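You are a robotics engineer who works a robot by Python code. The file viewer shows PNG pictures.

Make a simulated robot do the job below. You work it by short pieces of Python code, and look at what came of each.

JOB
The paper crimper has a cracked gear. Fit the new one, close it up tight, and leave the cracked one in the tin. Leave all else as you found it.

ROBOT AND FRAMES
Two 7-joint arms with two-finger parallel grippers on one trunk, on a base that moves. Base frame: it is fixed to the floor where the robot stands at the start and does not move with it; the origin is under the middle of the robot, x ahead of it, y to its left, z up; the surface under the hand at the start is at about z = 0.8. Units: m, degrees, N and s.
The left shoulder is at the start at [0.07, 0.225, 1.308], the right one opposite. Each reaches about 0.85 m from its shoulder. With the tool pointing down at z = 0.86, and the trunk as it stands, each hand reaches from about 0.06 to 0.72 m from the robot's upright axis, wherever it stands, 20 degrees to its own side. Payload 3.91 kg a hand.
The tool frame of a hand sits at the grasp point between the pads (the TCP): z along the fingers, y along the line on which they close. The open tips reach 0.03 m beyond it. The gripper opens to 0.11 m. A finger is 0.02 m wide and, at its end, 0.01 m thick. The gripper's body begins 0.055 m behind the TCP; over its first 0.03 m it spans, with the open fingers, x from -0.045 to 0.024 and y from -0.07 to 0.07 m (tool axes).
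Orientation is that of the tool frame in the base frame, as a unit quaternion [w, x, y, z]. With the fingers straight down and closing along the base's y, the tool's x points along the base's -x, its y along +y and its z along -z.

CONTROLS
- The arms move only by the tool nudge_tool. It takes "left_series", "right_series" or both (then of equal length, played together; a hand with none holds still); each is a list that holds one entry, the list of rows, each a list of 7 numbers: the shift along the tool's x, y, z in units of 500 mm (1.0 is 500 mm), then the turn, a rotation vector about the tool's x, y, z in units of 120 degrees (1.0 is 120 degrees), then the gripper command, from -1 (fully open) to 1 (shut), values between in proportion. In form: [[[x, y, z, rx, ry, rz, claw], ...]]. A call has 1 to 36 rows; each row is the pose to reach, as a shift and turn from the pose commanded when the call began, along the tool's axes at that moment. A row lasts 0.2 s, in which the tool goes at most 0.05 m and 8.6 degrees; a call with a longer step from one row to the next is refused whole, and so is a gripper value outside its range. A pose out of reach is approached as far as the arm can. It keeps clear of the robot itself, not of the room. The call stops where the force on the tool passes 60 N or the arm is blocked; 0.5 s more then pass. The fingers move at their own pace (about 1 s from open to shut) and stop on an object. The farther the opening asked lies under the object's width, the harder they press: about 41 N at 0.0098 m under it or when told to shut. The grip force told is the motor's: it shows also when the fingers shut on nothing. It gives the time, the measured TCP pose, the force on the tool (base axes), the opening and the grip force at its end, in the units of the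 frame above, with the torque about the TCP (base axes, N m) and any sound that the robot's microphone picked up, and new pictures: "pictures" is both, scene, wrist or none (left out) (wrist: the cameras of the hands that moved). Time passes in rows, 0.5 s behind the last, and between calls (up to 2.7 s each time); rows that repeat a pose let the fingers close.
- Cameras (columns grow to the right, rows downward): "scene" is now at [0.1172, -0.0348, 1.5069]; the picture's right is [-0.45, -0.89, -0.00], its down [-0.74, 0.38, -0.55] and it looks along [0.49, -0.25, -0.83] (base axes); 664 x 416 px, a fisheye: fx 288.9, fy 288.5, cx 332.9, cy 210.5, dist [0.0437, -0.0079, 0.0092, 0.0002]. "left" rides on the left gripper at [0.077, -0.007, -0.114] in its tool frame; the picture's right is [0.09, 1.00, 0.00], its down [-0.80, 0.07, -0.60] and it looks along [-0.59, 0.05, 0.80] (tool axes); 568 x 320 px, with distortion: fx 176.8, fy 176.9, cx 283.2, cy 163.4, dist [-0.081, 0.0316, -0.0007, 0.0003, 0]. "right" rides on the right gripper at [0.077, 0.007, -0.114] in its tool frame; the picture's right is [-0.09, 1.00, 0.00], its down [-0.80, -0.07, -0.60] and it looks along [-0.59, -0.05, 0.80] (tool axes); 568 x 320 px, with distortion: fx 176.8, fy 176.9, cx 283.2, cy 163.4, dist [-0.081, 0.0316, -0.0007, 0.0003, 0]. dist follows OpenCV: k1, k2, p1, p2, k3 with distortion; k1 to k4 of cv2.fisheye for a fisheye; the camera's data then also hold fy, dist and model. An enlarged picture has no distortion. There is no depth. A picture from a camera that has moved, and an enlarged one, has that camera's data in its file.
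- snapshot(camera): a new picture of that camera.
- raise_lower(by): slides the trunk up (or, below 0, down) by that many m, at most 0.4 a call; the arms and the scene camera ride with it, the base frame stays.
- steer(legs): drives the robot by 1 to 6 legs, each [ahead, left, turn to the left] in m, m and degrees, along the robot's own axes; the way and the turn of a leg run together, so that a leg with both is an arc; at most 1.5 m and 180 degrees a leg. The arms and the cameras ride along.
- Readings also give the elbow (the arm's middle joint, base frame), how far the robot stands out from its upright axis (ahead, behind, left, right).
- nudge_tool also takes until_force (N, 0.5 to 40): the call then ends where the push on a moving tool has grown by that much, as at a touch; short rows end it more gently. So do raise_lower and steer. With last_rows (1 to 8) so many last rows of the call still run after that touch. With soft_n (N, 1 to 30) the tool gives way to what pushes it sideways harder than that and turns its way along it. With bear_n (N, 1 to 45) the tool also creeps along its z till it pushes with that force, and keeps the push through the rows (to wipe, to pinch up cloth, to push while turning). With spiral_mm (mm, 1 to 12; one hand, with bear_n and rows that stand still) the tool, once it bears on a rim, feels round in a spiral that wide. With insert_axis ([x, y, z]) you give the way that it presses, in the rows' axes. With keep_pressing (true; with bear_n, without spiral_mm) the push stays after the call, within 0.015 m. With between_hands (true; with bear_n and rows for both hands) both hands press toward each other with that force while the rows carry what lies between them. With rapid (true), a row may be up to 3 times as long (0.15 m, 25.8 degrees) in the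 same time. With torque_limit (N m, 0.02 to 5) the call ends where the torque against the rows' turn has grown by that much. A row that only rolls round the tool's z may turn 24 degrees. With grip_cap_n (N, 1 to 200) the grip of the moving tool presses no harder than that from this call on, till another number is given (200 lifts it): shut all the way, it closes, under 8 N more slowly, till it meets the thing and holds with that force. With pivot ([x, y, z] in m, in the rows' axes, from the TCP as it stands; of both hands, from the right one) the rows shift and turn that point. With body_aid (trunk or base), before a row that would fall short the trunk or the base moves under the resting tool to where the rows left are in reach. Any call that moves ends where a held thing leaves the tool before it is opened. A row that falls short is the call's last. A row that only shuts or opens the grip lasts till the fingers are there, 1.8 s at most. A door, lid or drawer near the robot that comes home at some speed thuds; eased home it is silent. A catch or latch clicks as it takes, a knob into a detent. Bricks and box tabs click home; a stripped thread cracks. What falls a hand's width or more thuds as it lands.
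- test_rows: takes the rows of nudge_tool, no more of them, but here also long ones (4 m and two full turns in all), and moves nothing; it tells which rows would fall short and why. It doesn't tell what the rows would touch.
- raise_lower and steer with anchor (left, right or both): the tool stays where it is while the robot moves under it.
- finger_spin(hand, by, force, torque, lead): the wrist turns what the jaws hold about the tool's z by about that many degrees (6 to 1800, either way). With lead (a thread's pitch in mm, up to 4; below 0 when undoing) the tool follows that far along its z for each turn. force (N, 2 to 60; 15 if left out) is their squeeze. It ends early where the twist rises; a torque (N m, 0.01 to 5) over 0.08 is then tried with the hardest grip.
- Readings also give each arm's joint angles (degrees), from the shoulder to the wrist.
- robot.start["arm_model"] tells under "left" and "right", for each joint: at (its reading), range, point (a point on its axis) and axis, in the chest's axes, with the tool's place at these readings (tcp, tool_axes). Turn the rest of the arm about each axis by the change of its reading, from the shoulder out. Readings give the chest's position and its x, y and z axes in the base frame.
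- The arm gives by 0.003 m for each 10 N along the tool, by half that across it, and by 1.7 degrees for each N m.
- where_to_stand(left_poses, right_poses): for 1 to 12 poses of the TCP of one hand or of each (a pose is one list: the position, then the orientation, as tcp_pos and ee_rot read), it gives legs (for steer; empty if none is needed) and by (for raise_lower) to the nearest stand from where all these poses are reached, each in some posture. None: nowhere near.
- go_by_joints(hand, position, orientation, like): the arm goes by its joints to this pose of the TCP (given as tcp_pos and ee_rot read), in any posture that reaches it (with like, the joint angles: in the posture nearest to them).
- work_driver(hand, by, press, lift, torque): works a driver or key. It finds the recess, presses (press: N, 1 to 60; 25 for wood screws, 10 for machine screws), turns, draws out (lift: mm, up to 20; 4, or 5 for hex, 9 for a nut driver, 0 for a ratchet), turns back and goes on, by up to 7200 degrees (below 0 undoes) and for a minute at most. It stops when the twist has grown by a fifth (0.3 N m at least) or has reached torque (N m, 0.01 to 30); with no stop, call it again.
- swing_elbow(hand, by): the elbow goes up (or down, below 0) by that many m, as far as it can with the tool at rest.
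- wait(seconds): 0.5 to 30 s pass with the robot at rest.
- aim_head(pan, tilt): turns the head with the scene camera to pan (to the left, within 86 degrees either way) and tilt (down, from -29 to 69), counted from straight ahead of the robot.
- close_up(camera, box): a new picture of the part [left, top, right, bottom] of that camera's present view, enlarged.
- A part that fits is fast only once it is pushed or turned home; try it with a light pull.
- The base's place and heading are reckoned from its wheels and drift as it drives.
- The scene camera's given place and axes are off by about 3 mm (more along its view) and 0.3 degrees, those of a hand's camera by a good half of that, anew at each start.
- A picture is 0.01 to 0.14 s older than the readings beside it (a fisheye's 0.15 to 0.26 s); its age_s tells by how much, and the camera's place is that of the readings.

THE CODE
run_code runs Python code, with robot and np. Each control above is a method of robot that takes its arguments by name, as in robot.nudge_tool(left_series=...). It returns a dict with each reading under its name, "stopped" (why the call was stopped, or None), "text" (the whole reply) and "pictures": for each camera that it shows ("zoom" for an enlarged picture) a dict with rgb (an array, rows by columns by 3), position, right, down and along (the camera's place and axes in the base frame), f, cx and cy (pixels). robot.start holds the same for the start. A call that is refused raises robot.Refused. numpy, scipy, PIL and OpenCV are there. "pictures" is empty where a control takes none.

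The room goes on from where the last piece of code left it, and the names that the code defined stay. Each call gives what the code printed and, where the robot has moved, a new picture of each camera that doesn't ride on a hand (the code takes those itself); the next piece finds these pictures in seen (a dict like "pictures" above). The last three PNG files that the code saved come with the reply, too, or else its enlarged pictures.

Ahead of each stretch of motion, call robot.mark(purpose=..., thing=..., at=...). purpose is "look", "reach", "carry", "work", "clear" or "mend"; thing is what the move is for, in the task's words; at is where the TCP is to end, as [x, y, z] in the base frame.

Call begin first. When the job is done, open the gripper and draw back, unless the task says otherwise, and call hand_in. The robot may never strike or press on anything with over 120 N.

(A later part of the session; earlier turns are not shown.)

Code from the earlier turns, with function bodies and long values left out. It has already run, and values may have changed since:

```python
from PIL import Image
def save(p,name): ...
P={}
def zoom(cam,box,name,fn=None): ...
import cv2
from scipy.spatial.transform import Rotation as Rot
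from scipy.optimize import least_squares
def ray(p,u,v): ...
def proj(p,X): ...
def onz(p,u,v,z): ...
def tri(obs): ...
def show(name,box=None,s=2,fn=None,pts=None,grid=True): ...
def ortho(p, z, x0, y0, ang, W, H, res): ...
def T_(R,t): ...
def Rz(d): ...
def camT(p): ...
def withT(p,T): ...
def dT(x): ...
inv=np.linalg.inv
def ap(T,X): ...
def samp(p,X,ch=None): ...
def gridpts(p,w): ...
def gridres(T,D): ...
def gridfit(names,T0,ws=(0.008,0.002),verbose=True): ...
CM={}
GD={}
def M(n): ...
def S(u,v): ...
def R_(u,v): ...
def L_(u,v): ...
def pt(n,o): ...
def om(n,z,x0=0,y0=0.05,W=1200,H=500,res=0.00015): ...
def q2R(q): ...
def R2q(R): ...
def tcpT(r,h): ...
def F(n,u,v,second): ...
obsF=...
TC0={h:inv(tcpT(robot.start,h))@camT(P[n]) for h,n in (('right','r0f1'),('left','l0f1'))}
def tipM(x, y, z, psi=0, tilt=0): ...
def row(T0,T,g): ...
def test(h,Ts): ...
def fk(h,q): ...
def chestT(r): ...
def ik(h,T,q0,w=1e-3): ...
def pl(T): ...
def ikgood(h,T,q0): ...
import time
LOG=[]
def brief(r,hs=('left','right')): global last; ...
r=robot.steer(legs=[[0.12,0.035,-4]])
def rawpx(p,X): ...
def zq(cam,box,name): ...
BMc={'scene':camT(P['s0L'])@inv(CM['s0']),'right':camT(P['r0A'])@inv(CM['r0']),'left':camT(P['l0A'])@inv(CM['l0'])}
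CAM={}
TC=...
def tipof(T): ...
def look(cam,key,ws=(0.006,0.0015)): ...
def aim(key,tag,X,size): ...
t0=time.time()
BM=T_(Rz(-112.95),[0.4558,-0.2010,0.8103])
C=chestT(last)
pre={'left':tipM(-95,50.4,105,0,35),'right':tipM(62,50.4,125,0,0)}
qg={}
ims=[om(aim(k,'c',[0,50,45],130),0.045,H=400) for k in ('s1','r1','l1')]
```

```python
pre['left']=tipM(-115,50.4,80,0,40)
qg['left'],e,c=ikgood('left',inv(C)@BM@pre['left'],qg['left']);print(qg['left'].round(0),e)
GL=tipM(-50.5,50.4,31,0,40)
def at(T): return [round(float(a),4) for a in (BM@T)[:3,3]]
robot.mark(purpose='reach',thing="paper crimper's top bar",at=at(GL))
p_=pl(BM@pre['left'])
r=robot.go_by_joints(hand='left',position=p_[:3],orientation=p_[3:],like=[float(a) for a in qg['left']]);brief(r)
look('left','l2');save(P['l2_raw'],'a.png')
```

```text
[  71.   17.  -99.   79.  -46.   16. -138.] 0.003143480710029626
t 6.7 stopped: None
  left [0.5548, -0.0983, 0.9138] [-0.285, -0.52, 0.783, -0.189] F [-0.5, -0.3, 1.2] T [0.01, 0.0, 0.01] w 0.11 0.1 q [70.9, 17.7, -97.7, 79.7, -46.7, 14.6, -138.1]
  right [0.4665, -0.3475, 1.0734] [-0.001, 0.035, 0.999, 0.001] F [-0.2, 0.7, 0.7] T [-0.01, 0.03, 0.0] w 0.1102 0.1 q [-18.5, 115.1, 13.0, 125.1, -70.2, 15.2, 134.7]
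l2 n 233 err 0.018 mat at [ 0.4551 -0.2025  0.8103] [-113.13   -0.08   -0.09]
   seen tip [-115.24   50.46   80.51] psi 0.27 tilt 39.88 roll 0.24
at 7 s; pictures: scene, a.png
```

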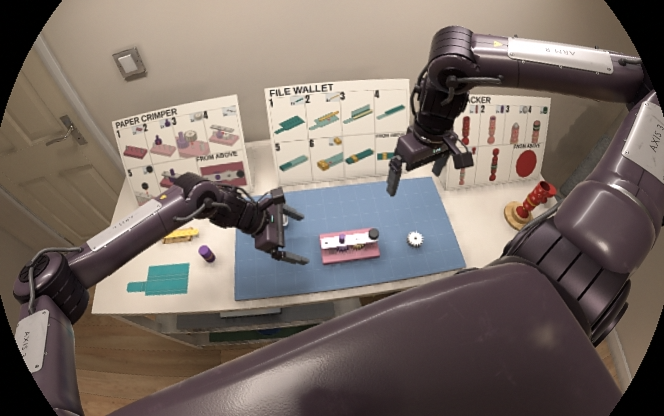

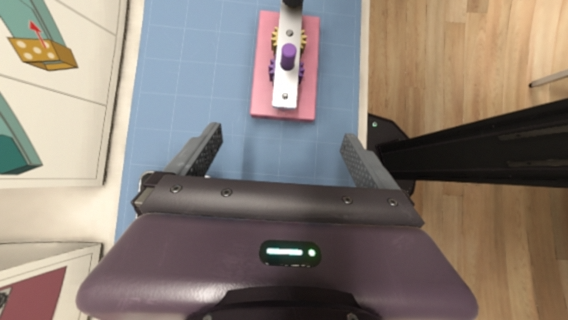

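```python
for h in obsF:
    def f(x):
        T=T_(Rot.from_rotvec(x[3:6]).as_matrix()@TC0[h][:3,:3],x[:3]);out=[]
        for (n,u,v),X in obsF[h]:
            X=np.array(X)*[0.955,1,1];o,d=ray(withT(P[n],T),u,v);out+=list(np.cross(X-o,d)/0.0001)
        return np.r_[out,np.degrees(x[3:6])/0.2]
    s=least_squares(f,np.r_[TC[h][:3,3],0,0,0],x_scale=0.001);print(h,s.x[:3]*1000,np.degrees(s.x[3:]))
    TC[h]=T_(Rot.from_rotvec(s.x[3:6]).as_matrix()@TC0[h][:3,:3],s.x[:3])
cur={'left':CM['l2']@inv(TC['left']),'right':CM['r1']@inv(TC['right'])};print(tipof(cur['left']))
grip={'left':-1.,'right':-1.}
def G(w): return 1-2*w/110.
def lerpT(A,B,s):
    return T_(A[:3,:3]@Rot.from_rotvec(s*Rot.from_matrix(A[:3,:3].T@B[:3,:3]).as_rotvec()).as_matrix(),A[:3,3]+s*(B[:3,3]-A[:3,3]))
def seg(A,B,n,ease=True):
    ss=np.arange(1,n+1)/n
    if ease: ss=0.4*ss+0.6*(0.5-0.5*np.cos(np.pi*ss))
    return [lerpT(A,B,s) for s in ss]
def mkrows(h,Ts,g):
    if g is None: g=grip[h]
    gs=list(g) if np.ndim(g) else [g]*len(Ts)
    return [row(cur[h],T,float(gg)) for T,gg in zip(Ts,gs)]
def move(h,Ts,g=None,**kw):
    rows=mkrows(h,Ts,g)
    r=robot.nudge_tool(**{h+'_series':[rows]},**kw);cur[h]=Ts[-1];grip[h]=rows[-1][6];brief(r);return r
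def chk(h,Ts): print(h,robot.test_rows(**{h+'_series':[mkrows(h,Ts,None)]})['text'])
def see(h,key,setcur=True,**kw):
    look(h,key,**kw);T=CM[key]@inv(TC[h])
    if setcur: cur[h]=T
    return T
Ts=seg(cur['left'],GL,6);chk('left',Ts)
move('left',Ts,G(40))
see('left','l3');save(P['l3_raw'],'a.png');save(P[aim('l3','c',[-50,50,45],80)],'b.png')
```

```text
right [  77.2345    5.4059 -111.6277] [-0.0053  0.0022  0.1115]
left [  75.8162   -5.831  -112.4849] [ 0.2728  0.0546 -0.2021]
tip [-115.25   50.5    80.65] psi -0.06 tilt 39.83 roll 0.32
left every row is in reach
t 8.4 stopped: None
  left [0.5286, -0.1577, 0.8649] [-0.283, -0.518, 0.784, -0.19] F [0.5, 0.5, -0.7] T [0.01, -0.02, -0.01] w 0.0397 0.0 q [65.5, 6.3, -100.6, 69.2, -41.9, 11.9, -138.9]
  right [0.4664, -0.3475, 1.0734] [-0.001, 0.035, 0.999, 0.001] F [-0.4, -0.2, -0.8] T [0.0, 0.0, -0.03] w 0.1102 0.0 q [-18.5, 115.2, 13.1, 125.1, -70.2, 15.2, 134.8]
   left joints allow a turn about the tool's z of [70.0, -310.0]
l3 n 153 err 0.016 mat at [ 0.4558 -0.2013  0.8116] [-113.07   -0.16   -0.02]
   seen tip [-49.96  49.97  31.91] psi -0.22 tilt 39.88 roll -0.04
at 8 s; pictures: scene, a.png, b.png
```

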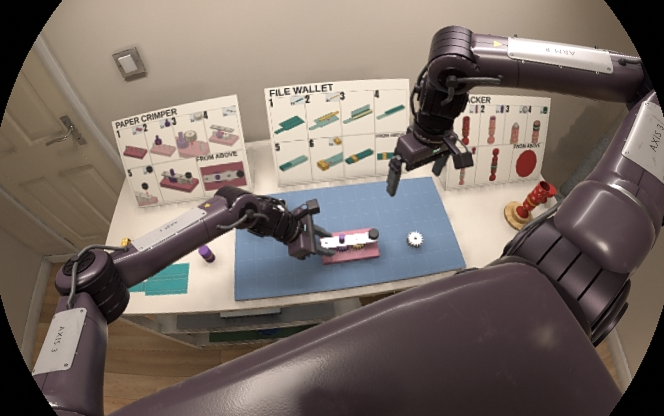

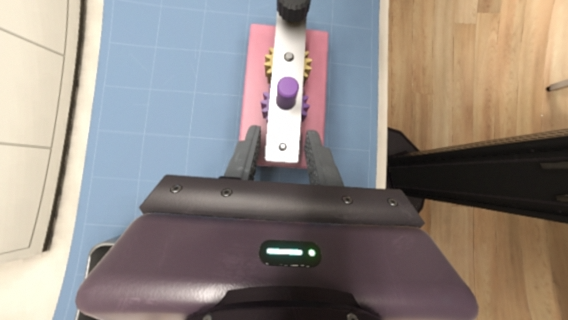

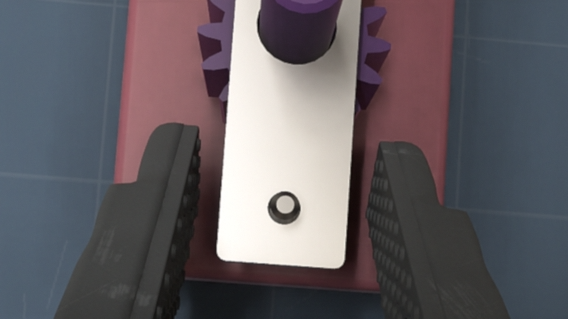

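```python
print(onz(M('l3_c'),198.5,126,0.038)*1000,onz(M('l3_c'),380,142,0.038)*1000,onz(M('l3_c'),284,208,0.045)*1000)
aim('l3','w',[0,50,45],150);aim('l3','n',[50,50,55],60)
T=tipM(-50.2,50.4,31.6,0,39.9)
move('left',[T]*8,[G(40),G(36)]+[1]*6)
Tg=see('left','l4',setcur=False)
aim('l4','w',[0,50,45],150);aim('l4','c',[-50,50,45],80);aim('l4','n',[50,50,55],60)
look('right','r2');aim('r2','c',[0,50,45],130)
Image.fromarray(np.vstack([om(n,0.045,H=400) for n in ('l3_w','l4_w','r2_c')])).save('a.png')
```

```text
[-42.567   70.2928  38.    ] [-42.8188  29.3354  38.    ] [-60.5759  50.2338  45.    ]
t 10.4 stopped: None
  left [0.529, -0.1577, 0.8633] [-0.283, -0.521, 0.782, -0.191] F [0.0, 0.7, -0.7] T [0.01, 0.02, -0.03] w 0.0266 41.1 q [65.4, 6.3, -100.6, 69.0, -41.8, 11.8, -138.6]
  right [0.4665, -0.3476, 1.0734] [-0.001, 0.035, 0.999, 0.001] F [0.6, -0.1, -0.8] T [0.02, -0.01, -0.02] w 0.1102 0.0 q [-18.5, 115.2, 13.1, 125.1, -70.2, 15.2, 134.8]
   left_mean force [-0.38, 0.35, 0.06]
   right_mean force [-0.12, -0.07, -0.15]
   left joints allow a turn about the tool's z of [70.0, -310.0]
l4 n 163 err 0.018 mat at [ 0.4564 -0.2014  0.8126] [-113.07   -0.07   -0.15]
   seen tip [-50.16  50.76  30.8 ] psi 0.21 tilt 39.85 roll 0.13
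r2 n 384 err 0.024 mat at [ 0.4565 -0.2005  0.8123] [-112.85    0.01   -0.03]
   seen tip [131.58  66.7  235.21] psi -71.02 tilt 0.15 roll 0.18
at 10 s; pictures: scene, a.png
```

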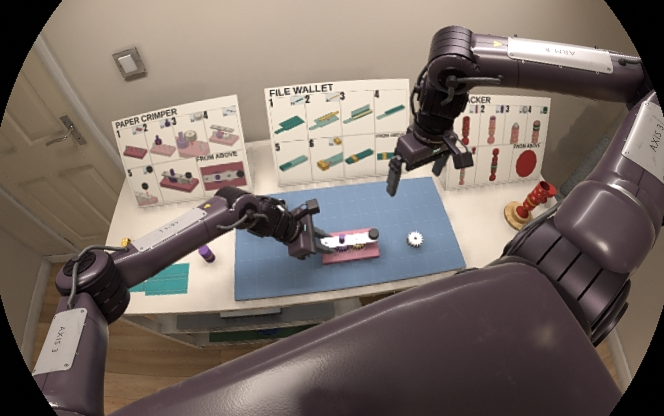

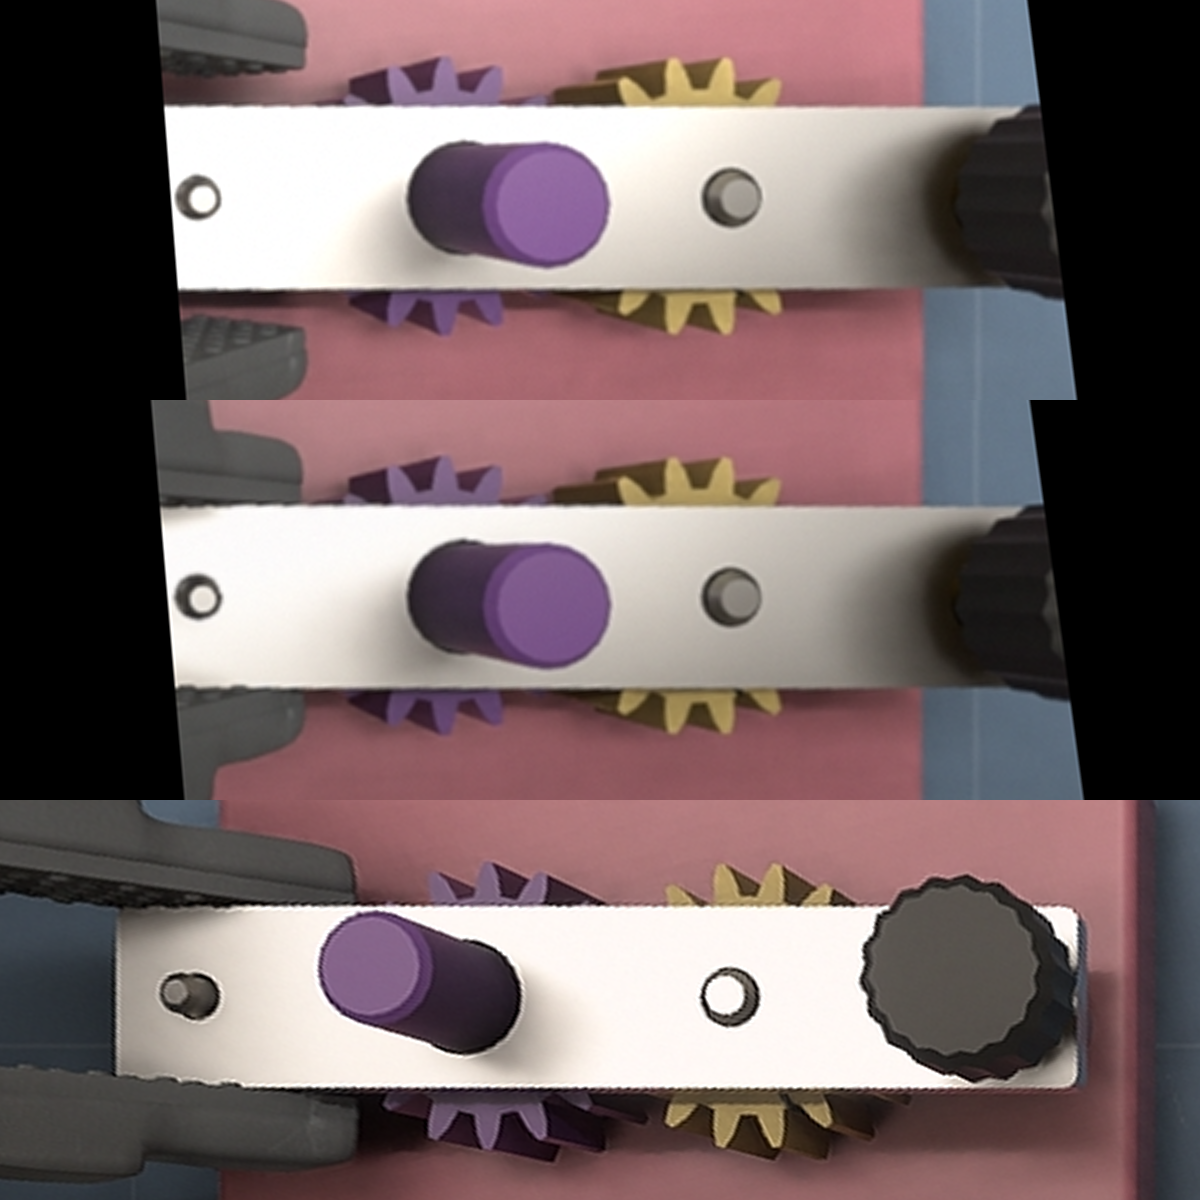

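```python
pre['right']=tipM(61,50.4,100,-20,0)
qg['right'],e,c=ikgood('right',inv(chestT(last))@BM@pre['right'],qg['right']);print(qg['right'].round(0),e)
GN=tipM(59.6,50.4,52.5,-20,0)
aim('r2','n',[60,50,60],50)
robot.mark(purpose='reach',thing="paper crimper's thumb nut",at=at(GN))
p_=pl(BM@pre['right'])
r=robot.go_by_joints(hand='right',position=p_[:3],orientation=p_[3:],like=[float(a) for a in qg['right']]);brief(r)
see('right','r3');save(P['r3_raw'],'a.png');aim('r3','n',[60,50,60],50)
Image.fromarray(np.hstack([om(n,0.067,0.0596,0.0504,400,400,0.0001) for n in ('s1_c','r2_n','r3_n')])).save('b.png')
```

```text
[  84.   67. -104.  117.  -73.  -11.   88.] 0.0077178753250612174
t 14.9 stopped: None
  left [0.5291, -0.1577, 0.8634] [-0.284, -0.521, 0.782, -0.191] F [-0.4, 0.0, 0.5] T [-0.02, -0.02, -0.05] w 0.0266 41.3 q [65.3, 6.2, -100.6, 68.9, -41.8, 11.8, -138.7]
  right [0.4781, -0.2763, 0.9393] [0.001, -0.398, 0.917, 0.0] F [0.0, -0.9, 0.0] T [0.01, 0.0, 0.0] w 0.1102 0.0 q [79.2, 67.7, -98.6, 117.8, -75.1, -12.4, 87.9]
r3 n 212 err 0.017 mat at [ 0.4553 -0.1995  0.8113] [-112.91    0.02   -0.  ]
   seen tip [ 62.01  49.77 100.98] psi -20.18 tilt -0.10 roll 0.14
at 15 s; pictures: scene, a.png, b.png
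```

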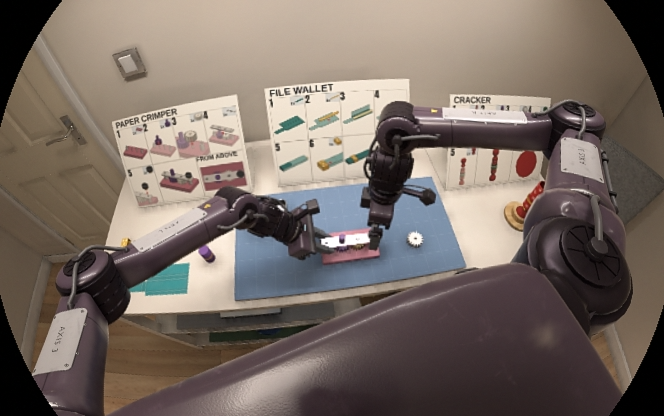

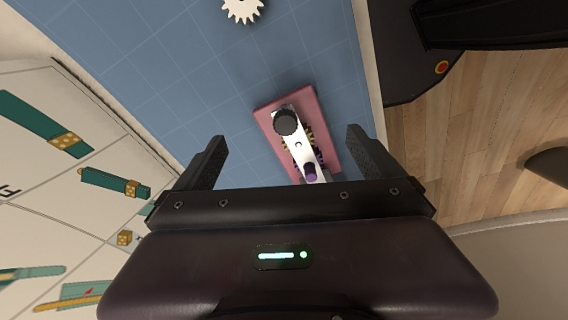

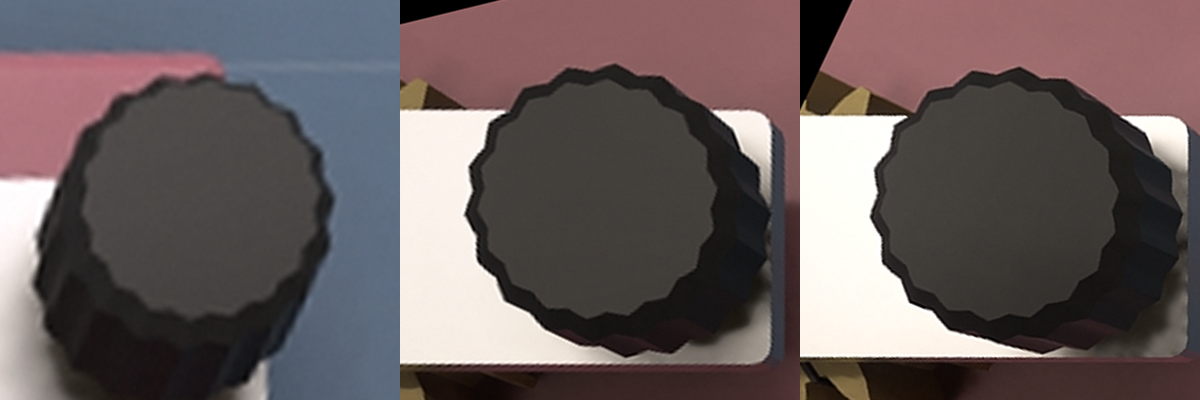

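```python
GN=tipM(59.55,50.4,52.5,-20,0)
Ts=seg(cur['right'],GN,4);chk('right',Ts+[tipM(59.55,50.4,52.5,a,0) for a in (25,70,100)])
move('right',Ts,G(38))
see('right','r4');aim('r4','n',[60,50,60],60);save(P['r4_n'],'a.png')
print(last['text'])
```

```text
right every row is in reach
t 16.1 stopped: None
  left [0.5291, -0.1577, 0.8633] [-0.284, -0.521, 0.782, -0.191] F [0.0, 0.5, -0.4] T [-0.01, 0.02, -0.04] w 0.0266 41.3 q [65.3, 6.2, -100.6, 68.9, -41.7, 11.8, -138.8]
  right [0.4824, -0.2742, 0.8913] [0.0, -0.4, 0.917, 0.0] F [0.6, -0.4, -0.3] T [-0.01, 0.01, 0.0] w 0.0377 0.0 q [75.2, 64.3, -103.2, 112.0, -67.2, -15.8, 84.2]
   right joints allow a turn about the tool's z of [90.0, -260.0]
r4 n 184 err 0.022 mat at [ 0.4558 -0.198   0.812 ] [-112.88   -0.02    0.02]
   seen tip [59.53 51.51 52.22] psi -19.86 tilt -0.02 roll 0.15
clock: 16.1
left_tcp_pos: [0.5291, -0.1577, 0.8633]
left_ee_rot: [-0.284, -0.521, 0.782, -0.191]
left_contact_force: [0.0, 0.5, -0.4]
left_ft_torque: [-0.01, 0.02, -0.04]
left_grip_width: 0.0266
left_grip_force: 41.3
left_joint angles: [65.3, 6.2, -100.6, 68.9, -41.7, 11.8, -138.8]
left_elbow: [0.4811, 0.2447, 1.1803]
right_tcp_pos: [0.4824, -0.2742, 0.8913]
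right_ee_rot: [0.0, -0.4, 0.917, 0.0]
right_contact_force: [0.6, -0.4, -0.3]
right_ft_torque: [-0.01, 0.01, 0.0]
right_grip_width: 0.0377
right_grip_force: 0.0
right_joint angles: [75.2, 64.3, -103.2, 112.0, -67.2, -15.8, 84.2]
right_elbow: [0.2986, -0.4687, 1.2678]
right joints allow a turn about the tool's z of: [90.0, -260.0]
trunk travel left (down, up): [-0.803, 0.137]
robot x, y, heading: [0.1239, 0.0296, -3.8]
stands out: [0.516, 0.265, 0.308, 0.561]
chest position: [0.1273, 0.0271, 1.3081]
chest axes: [[0.9975, -0.0702, -0.004], [0.0702, 0.9975, 0.0017], [0.0039, -0.0019, 1.0]]
head pan, tilt: [-26.9, 56.2]
at 16 s; pictures: scene, a.png
```

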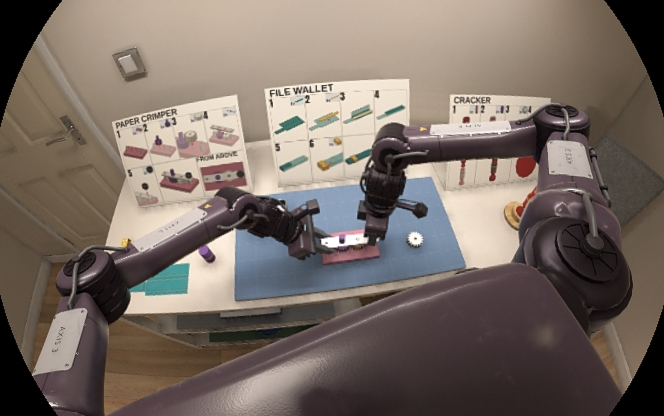

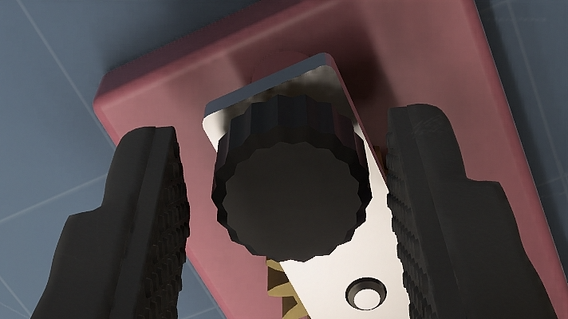

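```python
move('right',[tipM(59.55,50.5,52.3,-19.9,0)],G(34))
see('right','r5',setcur=False)
robot.mark(purpose='work',thing="paper crimper's thumb nut",at=at(GN))
r=robot.finger_spin(hand='right',by=-360,force=20,torque=1.0,lead=-1.25);brief(r);print(r['text'][:200],r['text'][-500:])
see('right','r6');aim('r6','n',[60,50,60],60);save(P['r6_n'],'a.png')
see('left','l5',setcur=False);aim('l5','n',[50,50,55],60);aim('l5','w',[0,50,45],150)
Image.fromarray(np.hstack([P['l4_n']['rgb'],P['l5_n']['rgb']])).save('b.png')
Image.fromarray(np.vstack([om(n,0.045,H=400) for n in ('l4_w','l5_w')])).save('c.png')
```

```text
t 16.8 stopped: None
  left [0.5291, -0.1577, 0.8633] [-0.284, -0.521, 0.782, -0.191] F [-0.8, 0.1, -0.2] T [-0.02, -0.04, -0.08] w 0.0266 41.4 q [65.3, 6.2, -100.6, 68.9, -41.7, 11.8, -138.7]
  right [0.481, -0.2741, 0.8908] [0.0, -0.399, 0.917, -0.004] F [-0.8, 0.1, -0.3] T [-0.04, 0.04, 0.0] w 0.0343 0.1 q [75.2, 64.0, -103.2, 112.3, -67.5, -16.4, 84.8]
   right joints allow a turn about the tool's z of [90.0, -260.0]
r5 n 186 err 0.021 mat at [ 0.4549 -0.1985  0.8126] [-112.88    0.06    0.08]
   seen tip [59.13 50.89 52.12] psi -19.86 tilt 0.29 roll -0.34
t 29.8 stopped: None
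  left [0.5292, -0.1577, 0.8634] [-0.283, -0.522, 0.781, -0.192] F [0.0, -0.2, -1.4] T [-0.05, 0.03, -0.03] w 0.0266 41.3 q [65.3, 6.2, -100.6, 68.9, -41.7, 11.8, -138.7]
  right [0.4798, -0.2743, 0.8946] [0.0, 0.917, 0.398, 0.002] F [-0.4, -0.4, -0.3] T [0.01, 0.03, 0.03] w 0.0419 0.1 q [70.6, 65.3, -97.2, 112.5, -69.2, -17.0, -96.4]
   left_mean force [0.04, -0.03, 0.1]
   right_mean force [-0.6, -0.14, -2.56]
   fingers rolled -360.0
   strokes 3
clock: 29.8
left_tcp_pos: [0.5292, -0.1577, 0.8634]
left_ee_rot: [-0.283, -0.522, 0.781, -0.192]
left_contact_force: [0.0, -0.2, -1.4]
left_mean force: [0.04, -0.03, 0.1]
left_ft_torque: [-0.05, 0.03, ue: [0.01, 0.03, 0.03]
right_grip_width: 0.0419
right_grip_force: 0.1
right_joint angles: [70.6, 65.3, -97.2, 112.5, -69.2, -17.0, -96.4]
right_elbow: [0.2905, -0.4739, 1.2588]
trunk travel left (down, up): [-0.804, 0.136]
robot x, y, heading: [0.1239, 0.0296, -3.8]
stands out: [0.516, 0.265, 0.308, 0.562]
chest position: [0.1273, 0.027, 1.3081]
chest axes: [[0.9975, -0.0701, -0.004], [0.0701, 0.9975, 0.0017], [0.0039, -0.002, 1.0]]
head pan, tilt: [-26.9, 56.2]
fingers rolled: -360.0
strokes: 3
r6 n 169 err 0.019 mat at [ 0.4557 -0.2028  0.8119] [-112.84   -0.11   -0.05]
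   seen tip [58.37 51.26 55.11] psi 159.94 tilt 0.33 roll 0.08
l5 n 154 err 0.017 mat at [ 0.4564 -0.2014  0.8126] [-113.08   -0.06   -0.16]
   seen tip [-50.24  50.9   30.87] psi 0.26 tilt 39.88 roll 0.15
at 30 s; pictures: scene, a.png, b.png, c.png
```

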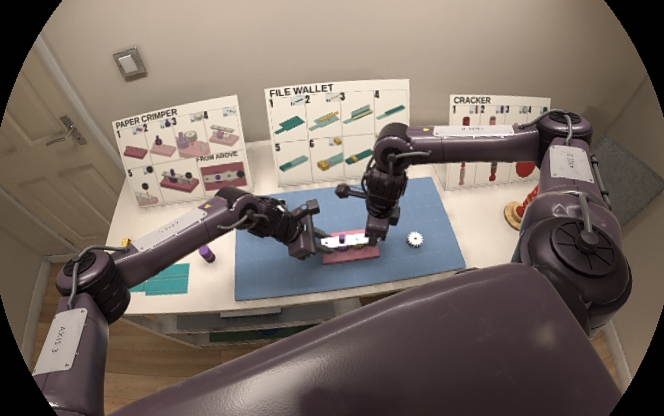

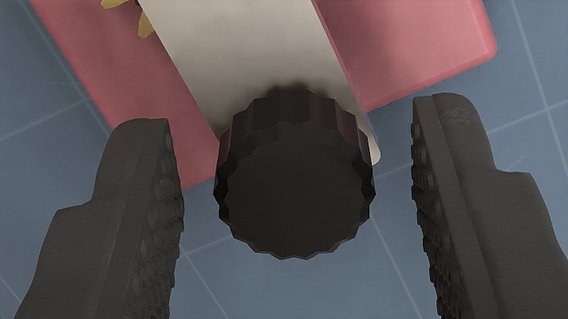

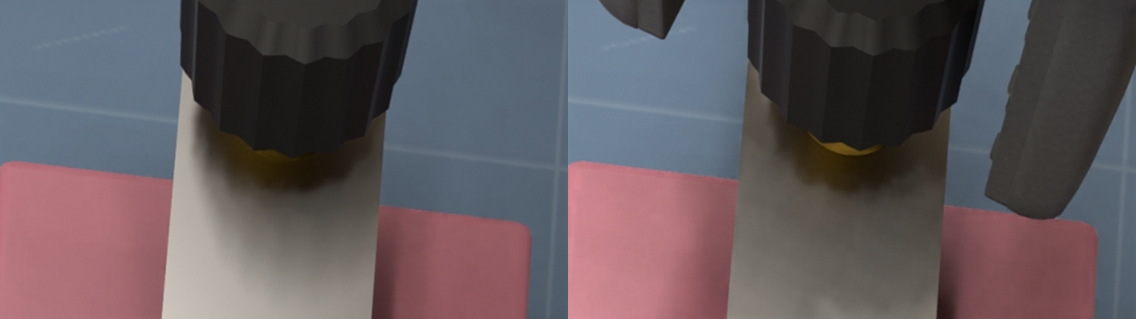

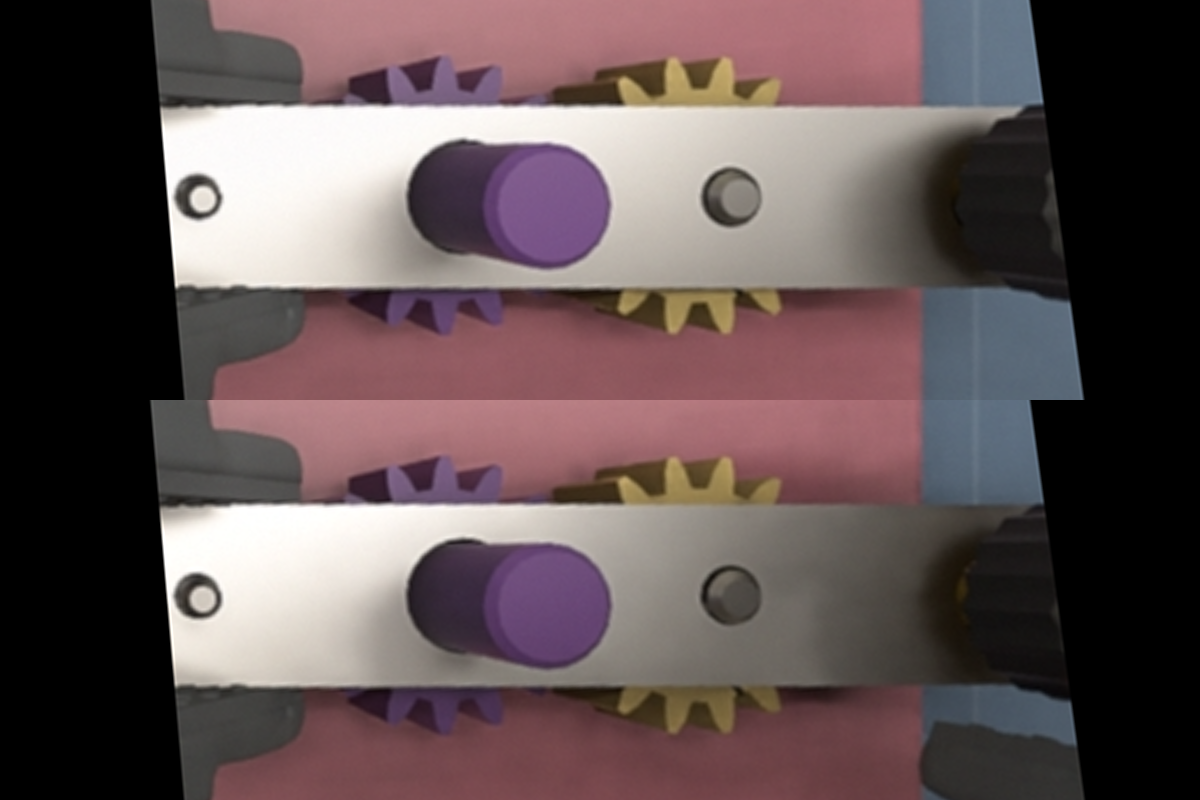

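```python
Image.fromarray(np.vstack([np.hstack([om(n,0.067,0.0596,0.0504,400,400,0.0001) for n in ('r4_n','r6_n')]),np.hstack([om(n,0.067,0.0496,0.0504,400,400,0.0001) for n in ('l4_n','l5_n')])])).save('a.png')
print(CM['r6'][:3,3],CM['l5'][:3,3])
```

```text
[-0.0116  0.0824  0.1972] [-0.0835  0.057   0.1888]
at 30 s; pictures: a.png
```

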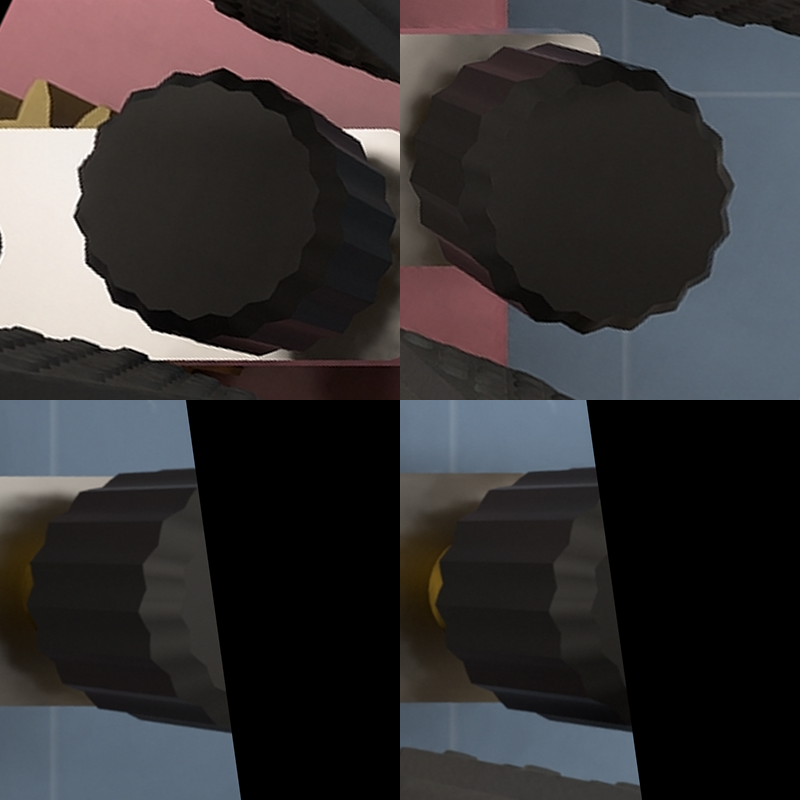

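```python
A=tipM(59.5,50.6,53.3,152,0)
Ts=[A]+[tipM(59.5,50.6,53.3,a,0) for a in np.linspace(152,-40,10)[1:]]
chk('right',Ts)
move('right',Ts,G(38))
see('right','r7',setcur=False)
```

```text
right right hand would fall short: row 10 (row 10: joint 3, 7 at its end (1 is at the shoulder); short by 0.001 m and 74.0 degrees; another posture of the arm reaches the last pose; with body_aid the robot looks for a place from which the rows are in reach)
t 32.4 stopped: None
  left [0.5292, -0.1578, 0.8634] [-0.283, -0.522, 0.782, -0.19] F [0.3, -0.3, -0.2] T [0.02, 0.02, 0.03] w 0.0266 40.6 q [65.3, 6.2, -100.6, 68.9, -41.7, 11.7, -138.7]
  right [0.4792, -0.2766, 0.8922] [-0.002, -0.232, 0.973, -0.001] F [-0.1, 0.4, -0.1] T [-0.02, 0.02, 0.04] w 0.0375 0.0 q [57.9, 65.1, -82.2, 111.4, -74.3, -20.2, 101.7]
   right joints allow a turn about the tool's z of [70.0, -280.0]
r7 n 209 err 0.016 mat at [ 0.4553 -0.1984  0.8124] [-112.79    0.18    0.05]
   seen tip [61.62 49.26 52.82] psi -40.05 tilt 0.21 roll 0.05
at 32 s; pictures: scene, 157_zoom.png, 158_zoom.png, 159_zoom.png
```

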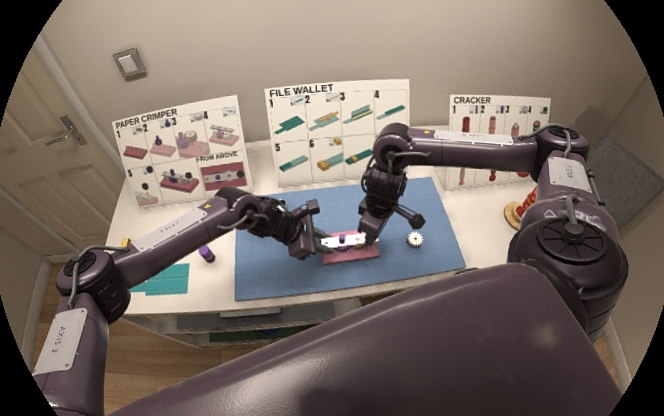

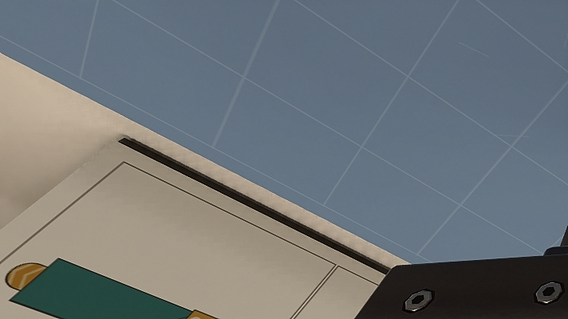

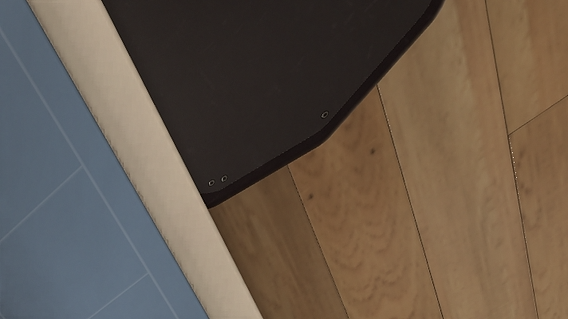

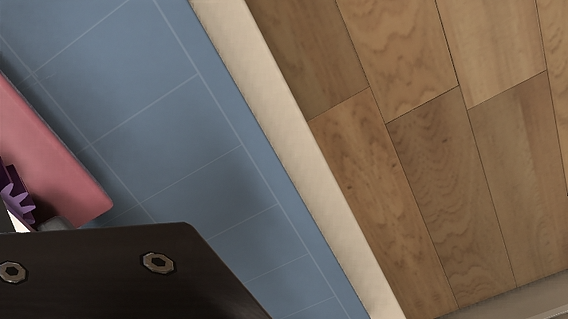

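```python
aim('r7','n',[60,50,60],60)
ex={'right':[(('r4_n',175,126),[.01,-.01885,.03]),(('r4_n',391,107),[.01,.01885,.03]),(('r6_n',168,118),[.01,-.02095,.03]),(('r6_n',413,96),[.01,.02095,.03])],
    'left':[(('l3_c',198.5,126),[.01,-.01985,.03]),(('l3_c',380,142),[.01,.01985,.03])]}
TCold=dict(TC)
for h in obsF:
    def f(x):
        T=T_(Rot.from_rotvec(x[3:6]).as_matrix()@TC0[h][:3,:3],x[:3]);out=[]
        for (n,u,v),X in obsF[h]+ex[h]:
            X=np.array(X)+[np.sign(X[0])*x[6],np.sign(X[1])*x[7],0];o,d=ray(withT(P[n],T),u,v);out+=list(np.cross(X-o,d)/0.0001)
        return np.r_[out,np.degrees(x[3:6])/0.17]
    s=least_squares(f,np.r_[TC[h][:3,3],0,0,0,0,0],x_scale=0.001);print(h,s.x[:3]*1000,np.degrees(s.x[3:6]),s.x[6:]*1000,s.cost)
    TC[h]=T_(Rot.from_rotvec(s.x[3:6]).as_matrix()@TC0[h][:3,:3],s.x[:3])
for k in ('r3','r4','r5','r6','r7'): print(k,tipof(CM[k]@inv(TC['right'])))
for k in ('l3','l4','l5'): print(k,tipof(CM[k]@inv(TC['left'])))
save(P['r7_n'],'a.png')
```

```text
right [  78.3913    4.6176 -114.029 ] [-0.2405  0.0367  0.0172] [-0.3007  0.8992] 12.275823296746188
left [  77.3053   -6.3796 -114.9878] [ 0.1594  0.0147 -0.2654] [-0.2687  0.9968] 6.887265367466649
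r3 tip [60.82 50.12 98.65] psi -20.27 tilt -0.14 roll -0.10
r4 tip [58.34 51.86 49.89] psi -19.95 tilt -0.06 roll -0.08
r5 tip [57.96 51.25 49.78] psi -19.96 tilt 0.25 roll -0.57
r6 tip [59.54 50.9  52.77] psi 159.85 tilt 0.30 roll -0.15
r7 tip [60.63 50.   50.48] psi -40.15 tilt 0.17 roll -0.19
l3 tip [-49.38  49.79  29.05] psi -0.19 tilt 39.92 roll -0.16
l4 tip [-49.58  50.58  27.94] psi 0.24 tilt 39.89 roll 0.00
l5 tip [-49.66  50.72  28.01] psi 0.28 tilt 39.92 roll 0.02
at 32 s; pictures: a.png
```

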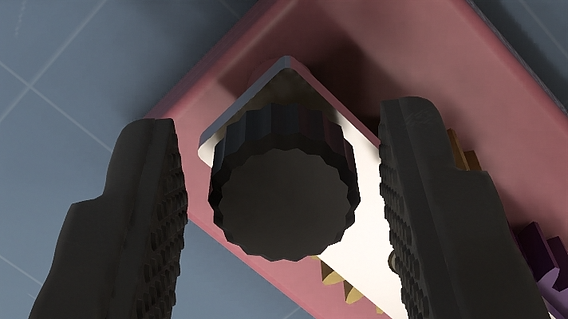

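```python
cur['right']=CM['r7']@inv(TC['right']);cur['left']=CM['l5']@inv(TC['left'])
BM=T_(Rz(-112.87),[0.4556,-0.2008,0.8120])
move('right',[tipM(59.7,50.45,50.8,-40.1,0.05)],G(33))
see('right','r8',setcur=False)
r=robot.finger_spin(hand='right',by=-1800,force=20,lead=-1.0);brief(r)
see('right','r9');aim('r9','n',[60,50,60],60);save(P['r9_n'],'a.png')
see('left','l6',setcur=False);aim('l6','n',[50,50,55],60);aim('l6','w',[0,50,45],150)
Image.fromarray(np.hstack([P['l5_n']['rgb'],P['l6_n']['rgb']])).save('b.png')
```

```text
t 33.0 stopped: None
  left [0.5292, -0.1577, 0.8634] [-0.283, -0.522, 0.782, -0.19] F [-0.2, 0.0, -0.2] T [-0.03, 0.03, -0.02] w 0.0266 40.7 q [65.3, 6.2, -100.6, 68.9, -41.7, 11.7, -138.7]
  right [0.4798, -0.2751, 0.8925] [-0.002, -0.232, 0.973, -0.001] F [0.3, -0.1, 0.6] T [0.0, -0.05, 0.01] w 0.0328 0.0 q [57.9, 64.8, -82.2, 111.2, -74.4, -20.1, 101.8]
   right joints allow a turn about the tool's z of [70.0, -280.0]
r8 n 212 err 0.018 mat at [ 0.4565 -0.1984  0.8116] [-112.77    0.08    0.09]
   seen tip [59.08 50.33 50.52] psi -40.17 tilt 0.20 roll -0.11
t 76.4 stopped: it has come off its thread and is still held
  left [0.5292, -0.1578, 0.8634] [-0.283, -0.522, 0.782, -0.19] F [-0.4, 0.6, -0.7] T [-0.01, 0.02, 0.02] w 0.0266 41.6 q [65.3, 6.2, -100.6, 68.9, -41.7, 11.7, -138.7]
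  right [0.4794, -0.2768, 0.9005] [-0.001, 0.586, 0.81, -0.003] F [-0.1, -0.7, -0.9] T [0.01, 0.0, 0.0] w 0.0273 19.8 q [52.1, 64.6, -73.7, 111.6, -78.4, -21.2, -159.5]
   fingers rolled -1160.0
   strokes 7
r9 n 173 err 0.028 mat at [ 0.4578 -0.2004  0.8113] [-112.84    0.07    0.16]
   seen tip [60.48 50.84 58.14] psi -138.97 tilt -0.13 roll -0.54
l6 n 158 err 0.018 mat at [ 0.4564 -0.2015  0.8126] [-113.07   -0.07   -0.15]
   seen tip [-49.59  50.74  28.03] psi 0.31 tilt 39.89 roll 0.02
at 76 s; pictures: scene, a.png, b.png
```

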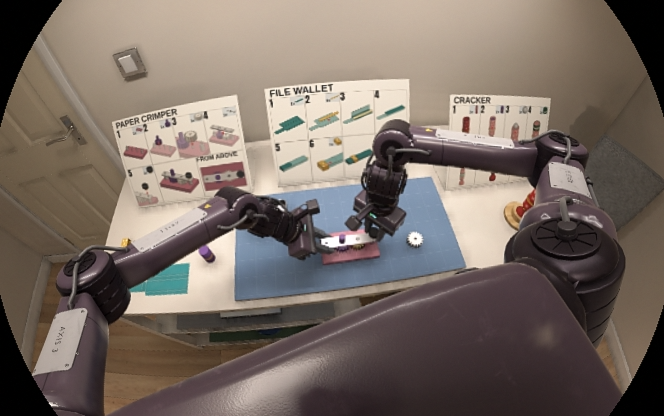

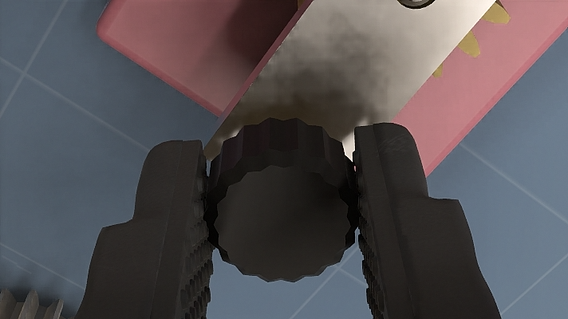

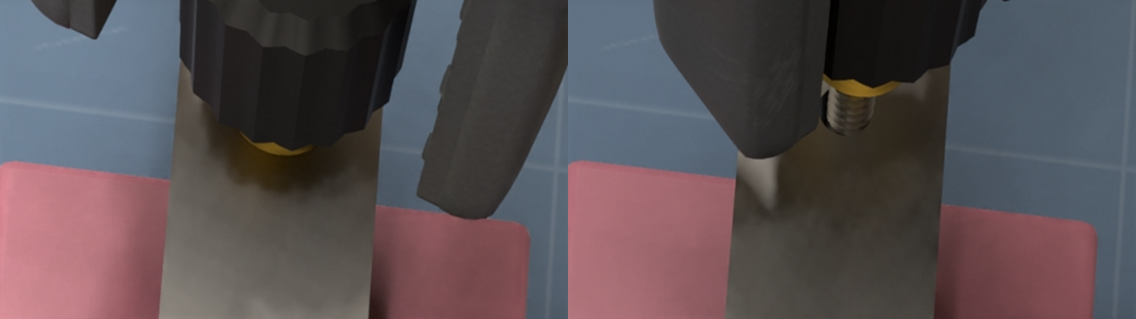

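```python
from scipy.interpolate import PchipInterpolator
def tipv(T,psi_near=0):
    y=T[:3,1];z=T[:3,2];psi=np.degrees(np.arctan2(y[0],-y[1]));zz=Rz(-psi)@z
    psi=(psi-psi_near+180)%360-180+psi_near
    return np.r_[(T[:3,3]+0.03*z)*1000,psi,np.degrees(np.arctan2(zz[0],-zz[2]))]
def path(h,knots,psi_near=0):
    # knots: (row index, x,y,z,psi,tilt); smooth monotone spline from the present pose
    K=np.array([[0,*tipv(cur[h],psi_near)]]+[list(k) for k in knots],float)
    sp=PchipInterpolator(K[:,0],K[:,1:]);return [tipM(*sp(i)) for i in range(1,int(K[-1,0])+1)]
NP=(128,112)
robot.mark(purpose='carry',thing="paper crimper's thumb nut",at=at(tipM(*NP,6)))
Ts=path('right',[(1,60.4,50.8,66,220,0),(3,63,53,82,206,0),(8,118,103,62,165,0),(11,*NP,22,142,0),(12,*NP,12,138,0)],221)
chk('right',Ts)
move('right',Ts,1.0,grip_cap_n=20)
see('right','r10');aim('r10','n',[*NP,20],60)
look('scene','s2');aim('s2','n',[*NP,20],80);save(P['s2_n'],'a.png')
see('left','l7',setcur=False);aim('l7','n',[50,50,55],60);aim('l7','w',[0,50,45],150)
Image.fromarray(np.hstack([P['r10_n']['rgb'],P['l7_n']['rgb']])).save('b.png')
Image.fromarray(np.vstack([om(n,0.045,H=400) for n in ('l4_w','l7_w',aim('s2','c',[0,50,45],150))])).save('c.png')
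```

```text
right every row is in reach
t 79.1 stopped: None
  left [0.5292, -0.1578, 0.8634] [-0.283, -0.522, 0.782, -0.19] F [-0.1, 0.0, 0.5] T [0.0, 0.0, -0.03] w 0.0266 41.3 q [65.2, 6.3, -100.6, 68.9, -41.7, 11.7, -138.7]
  right [0.5103, -0.3622, 0.8557] [0.001, 0.976, 0.219, 0.001] F [0.3, 0.0, 0.6] T [0.02, -0.03, 0.01] w 0.0273 20.0 q [54.9, 67.3, -81.7, 95.3, -66.3, -15.3, -95.6]
   right joints allow a turn about the tool's z of [270.0, -80.0]
r10 n 137 err 0.020 mat at [ 0.4549 -0.2032  0.8132] [-112.8    -0.06   -0.04]
   seen tip [127.42 111.8   13.22] psi 138.25 tilt 0.06 roll -0.05
s2 n 319 err 0.033 mat at [ 0.4615 -0.2052  0.8128] [-112.9    -0.24   -0.35]
l7 n 156 err 0.018 mat at [ 0.4564 -0.2015  0.8126] [-113.07   -0.06   -0.15]
   seen tip [-49.6   50.77  28.05] psi 0.29 tilt 39.89 roll 0.02
at 79 s; pictures: scene, a.png, b.png, c.png
```

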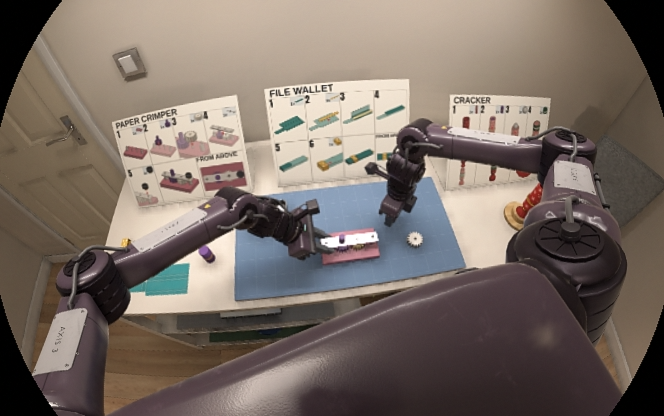

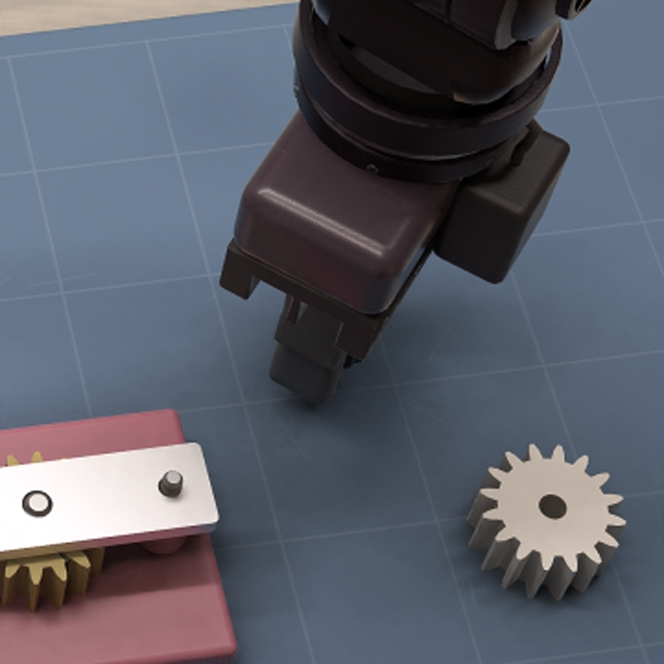

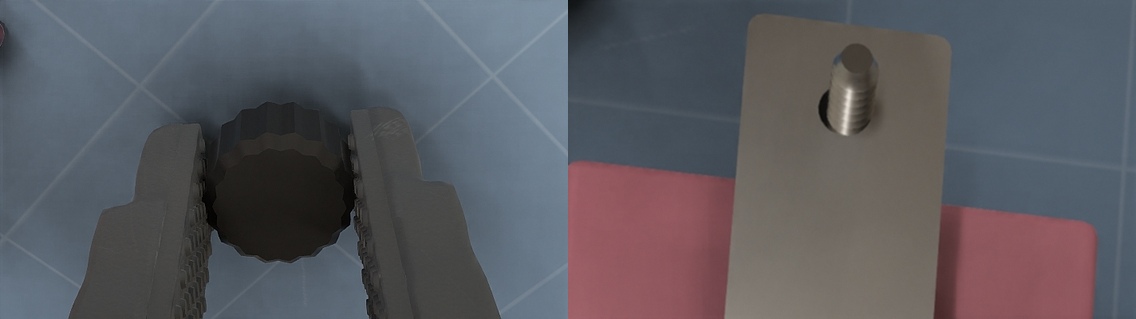

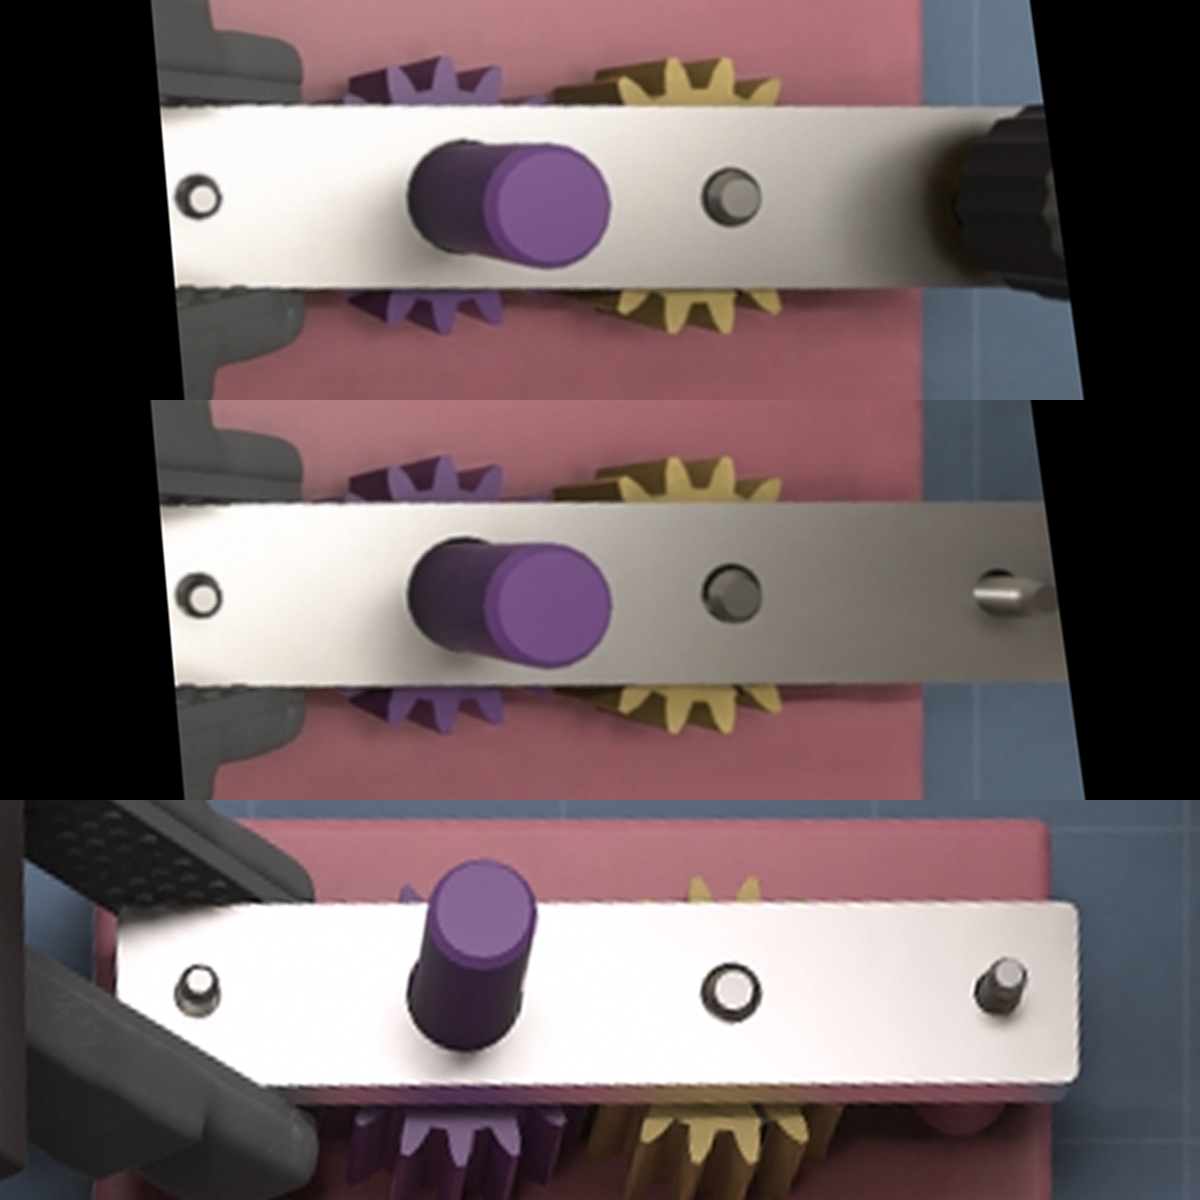

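```python
def shifted(T,d): 
    U=T.copy();U[:3,3]+=np.array(d)/1000;return U
T0=cur['right']
move('right',[shifted(T0,[0,0,-d]) for d in (2.5,4.5,5.5,6.3,7,7.7,8.4,9.1,9.8)],1.0,until_force=2.5)
see('right','r11');aim('r11','n',[*NP,20],60);save(P['r11_n'],'a.png')
```

```text
t 81.6 stopped: stopped in row 9 (right hand): the force on the tool changed by as much as was asked; the commanded pose now lies on the row's line, as far along as the tool got
  left [0.5291, -0.1579, 0.8635] [-0.283, -0.522, 0.782, -0.19] F [-0.3, 0.5, -0.1] T [0.0, 0.02, 0.02] w 0.0266 41.3 q [65.2, 6.2, -100.6, 68.9, -41.7, 11.7, -138.7]
  right [0.5084, -0.3623, 0.8452] [0.0, 0.977, 0.215, 0.001] F [0.1, -0.5, 0.1] T [0.05, 0.0, -0.03] w 0.0273 19.7 q [54.1, 66.6, -82.0, 94.0, -65.1, -15.4, -96.0]
   right joints allow a turn about the tool's z of [280.0, -80.0]
   stopped in row 9 (right hand) the force on the tool changed by as much as was asked; the commanded pose now lies on the row's line, as far along as the tool got
r11 n 131 err 0.020 mat at [ 0.4551 -0.2035  0.8113] [-112.81   -0.05   -0.04]
   seen tip [127.71 112.14   4.49] psi 137.84 tilt 0.07 roll -0.08
at 82 s; pictures: scene, a.png
```

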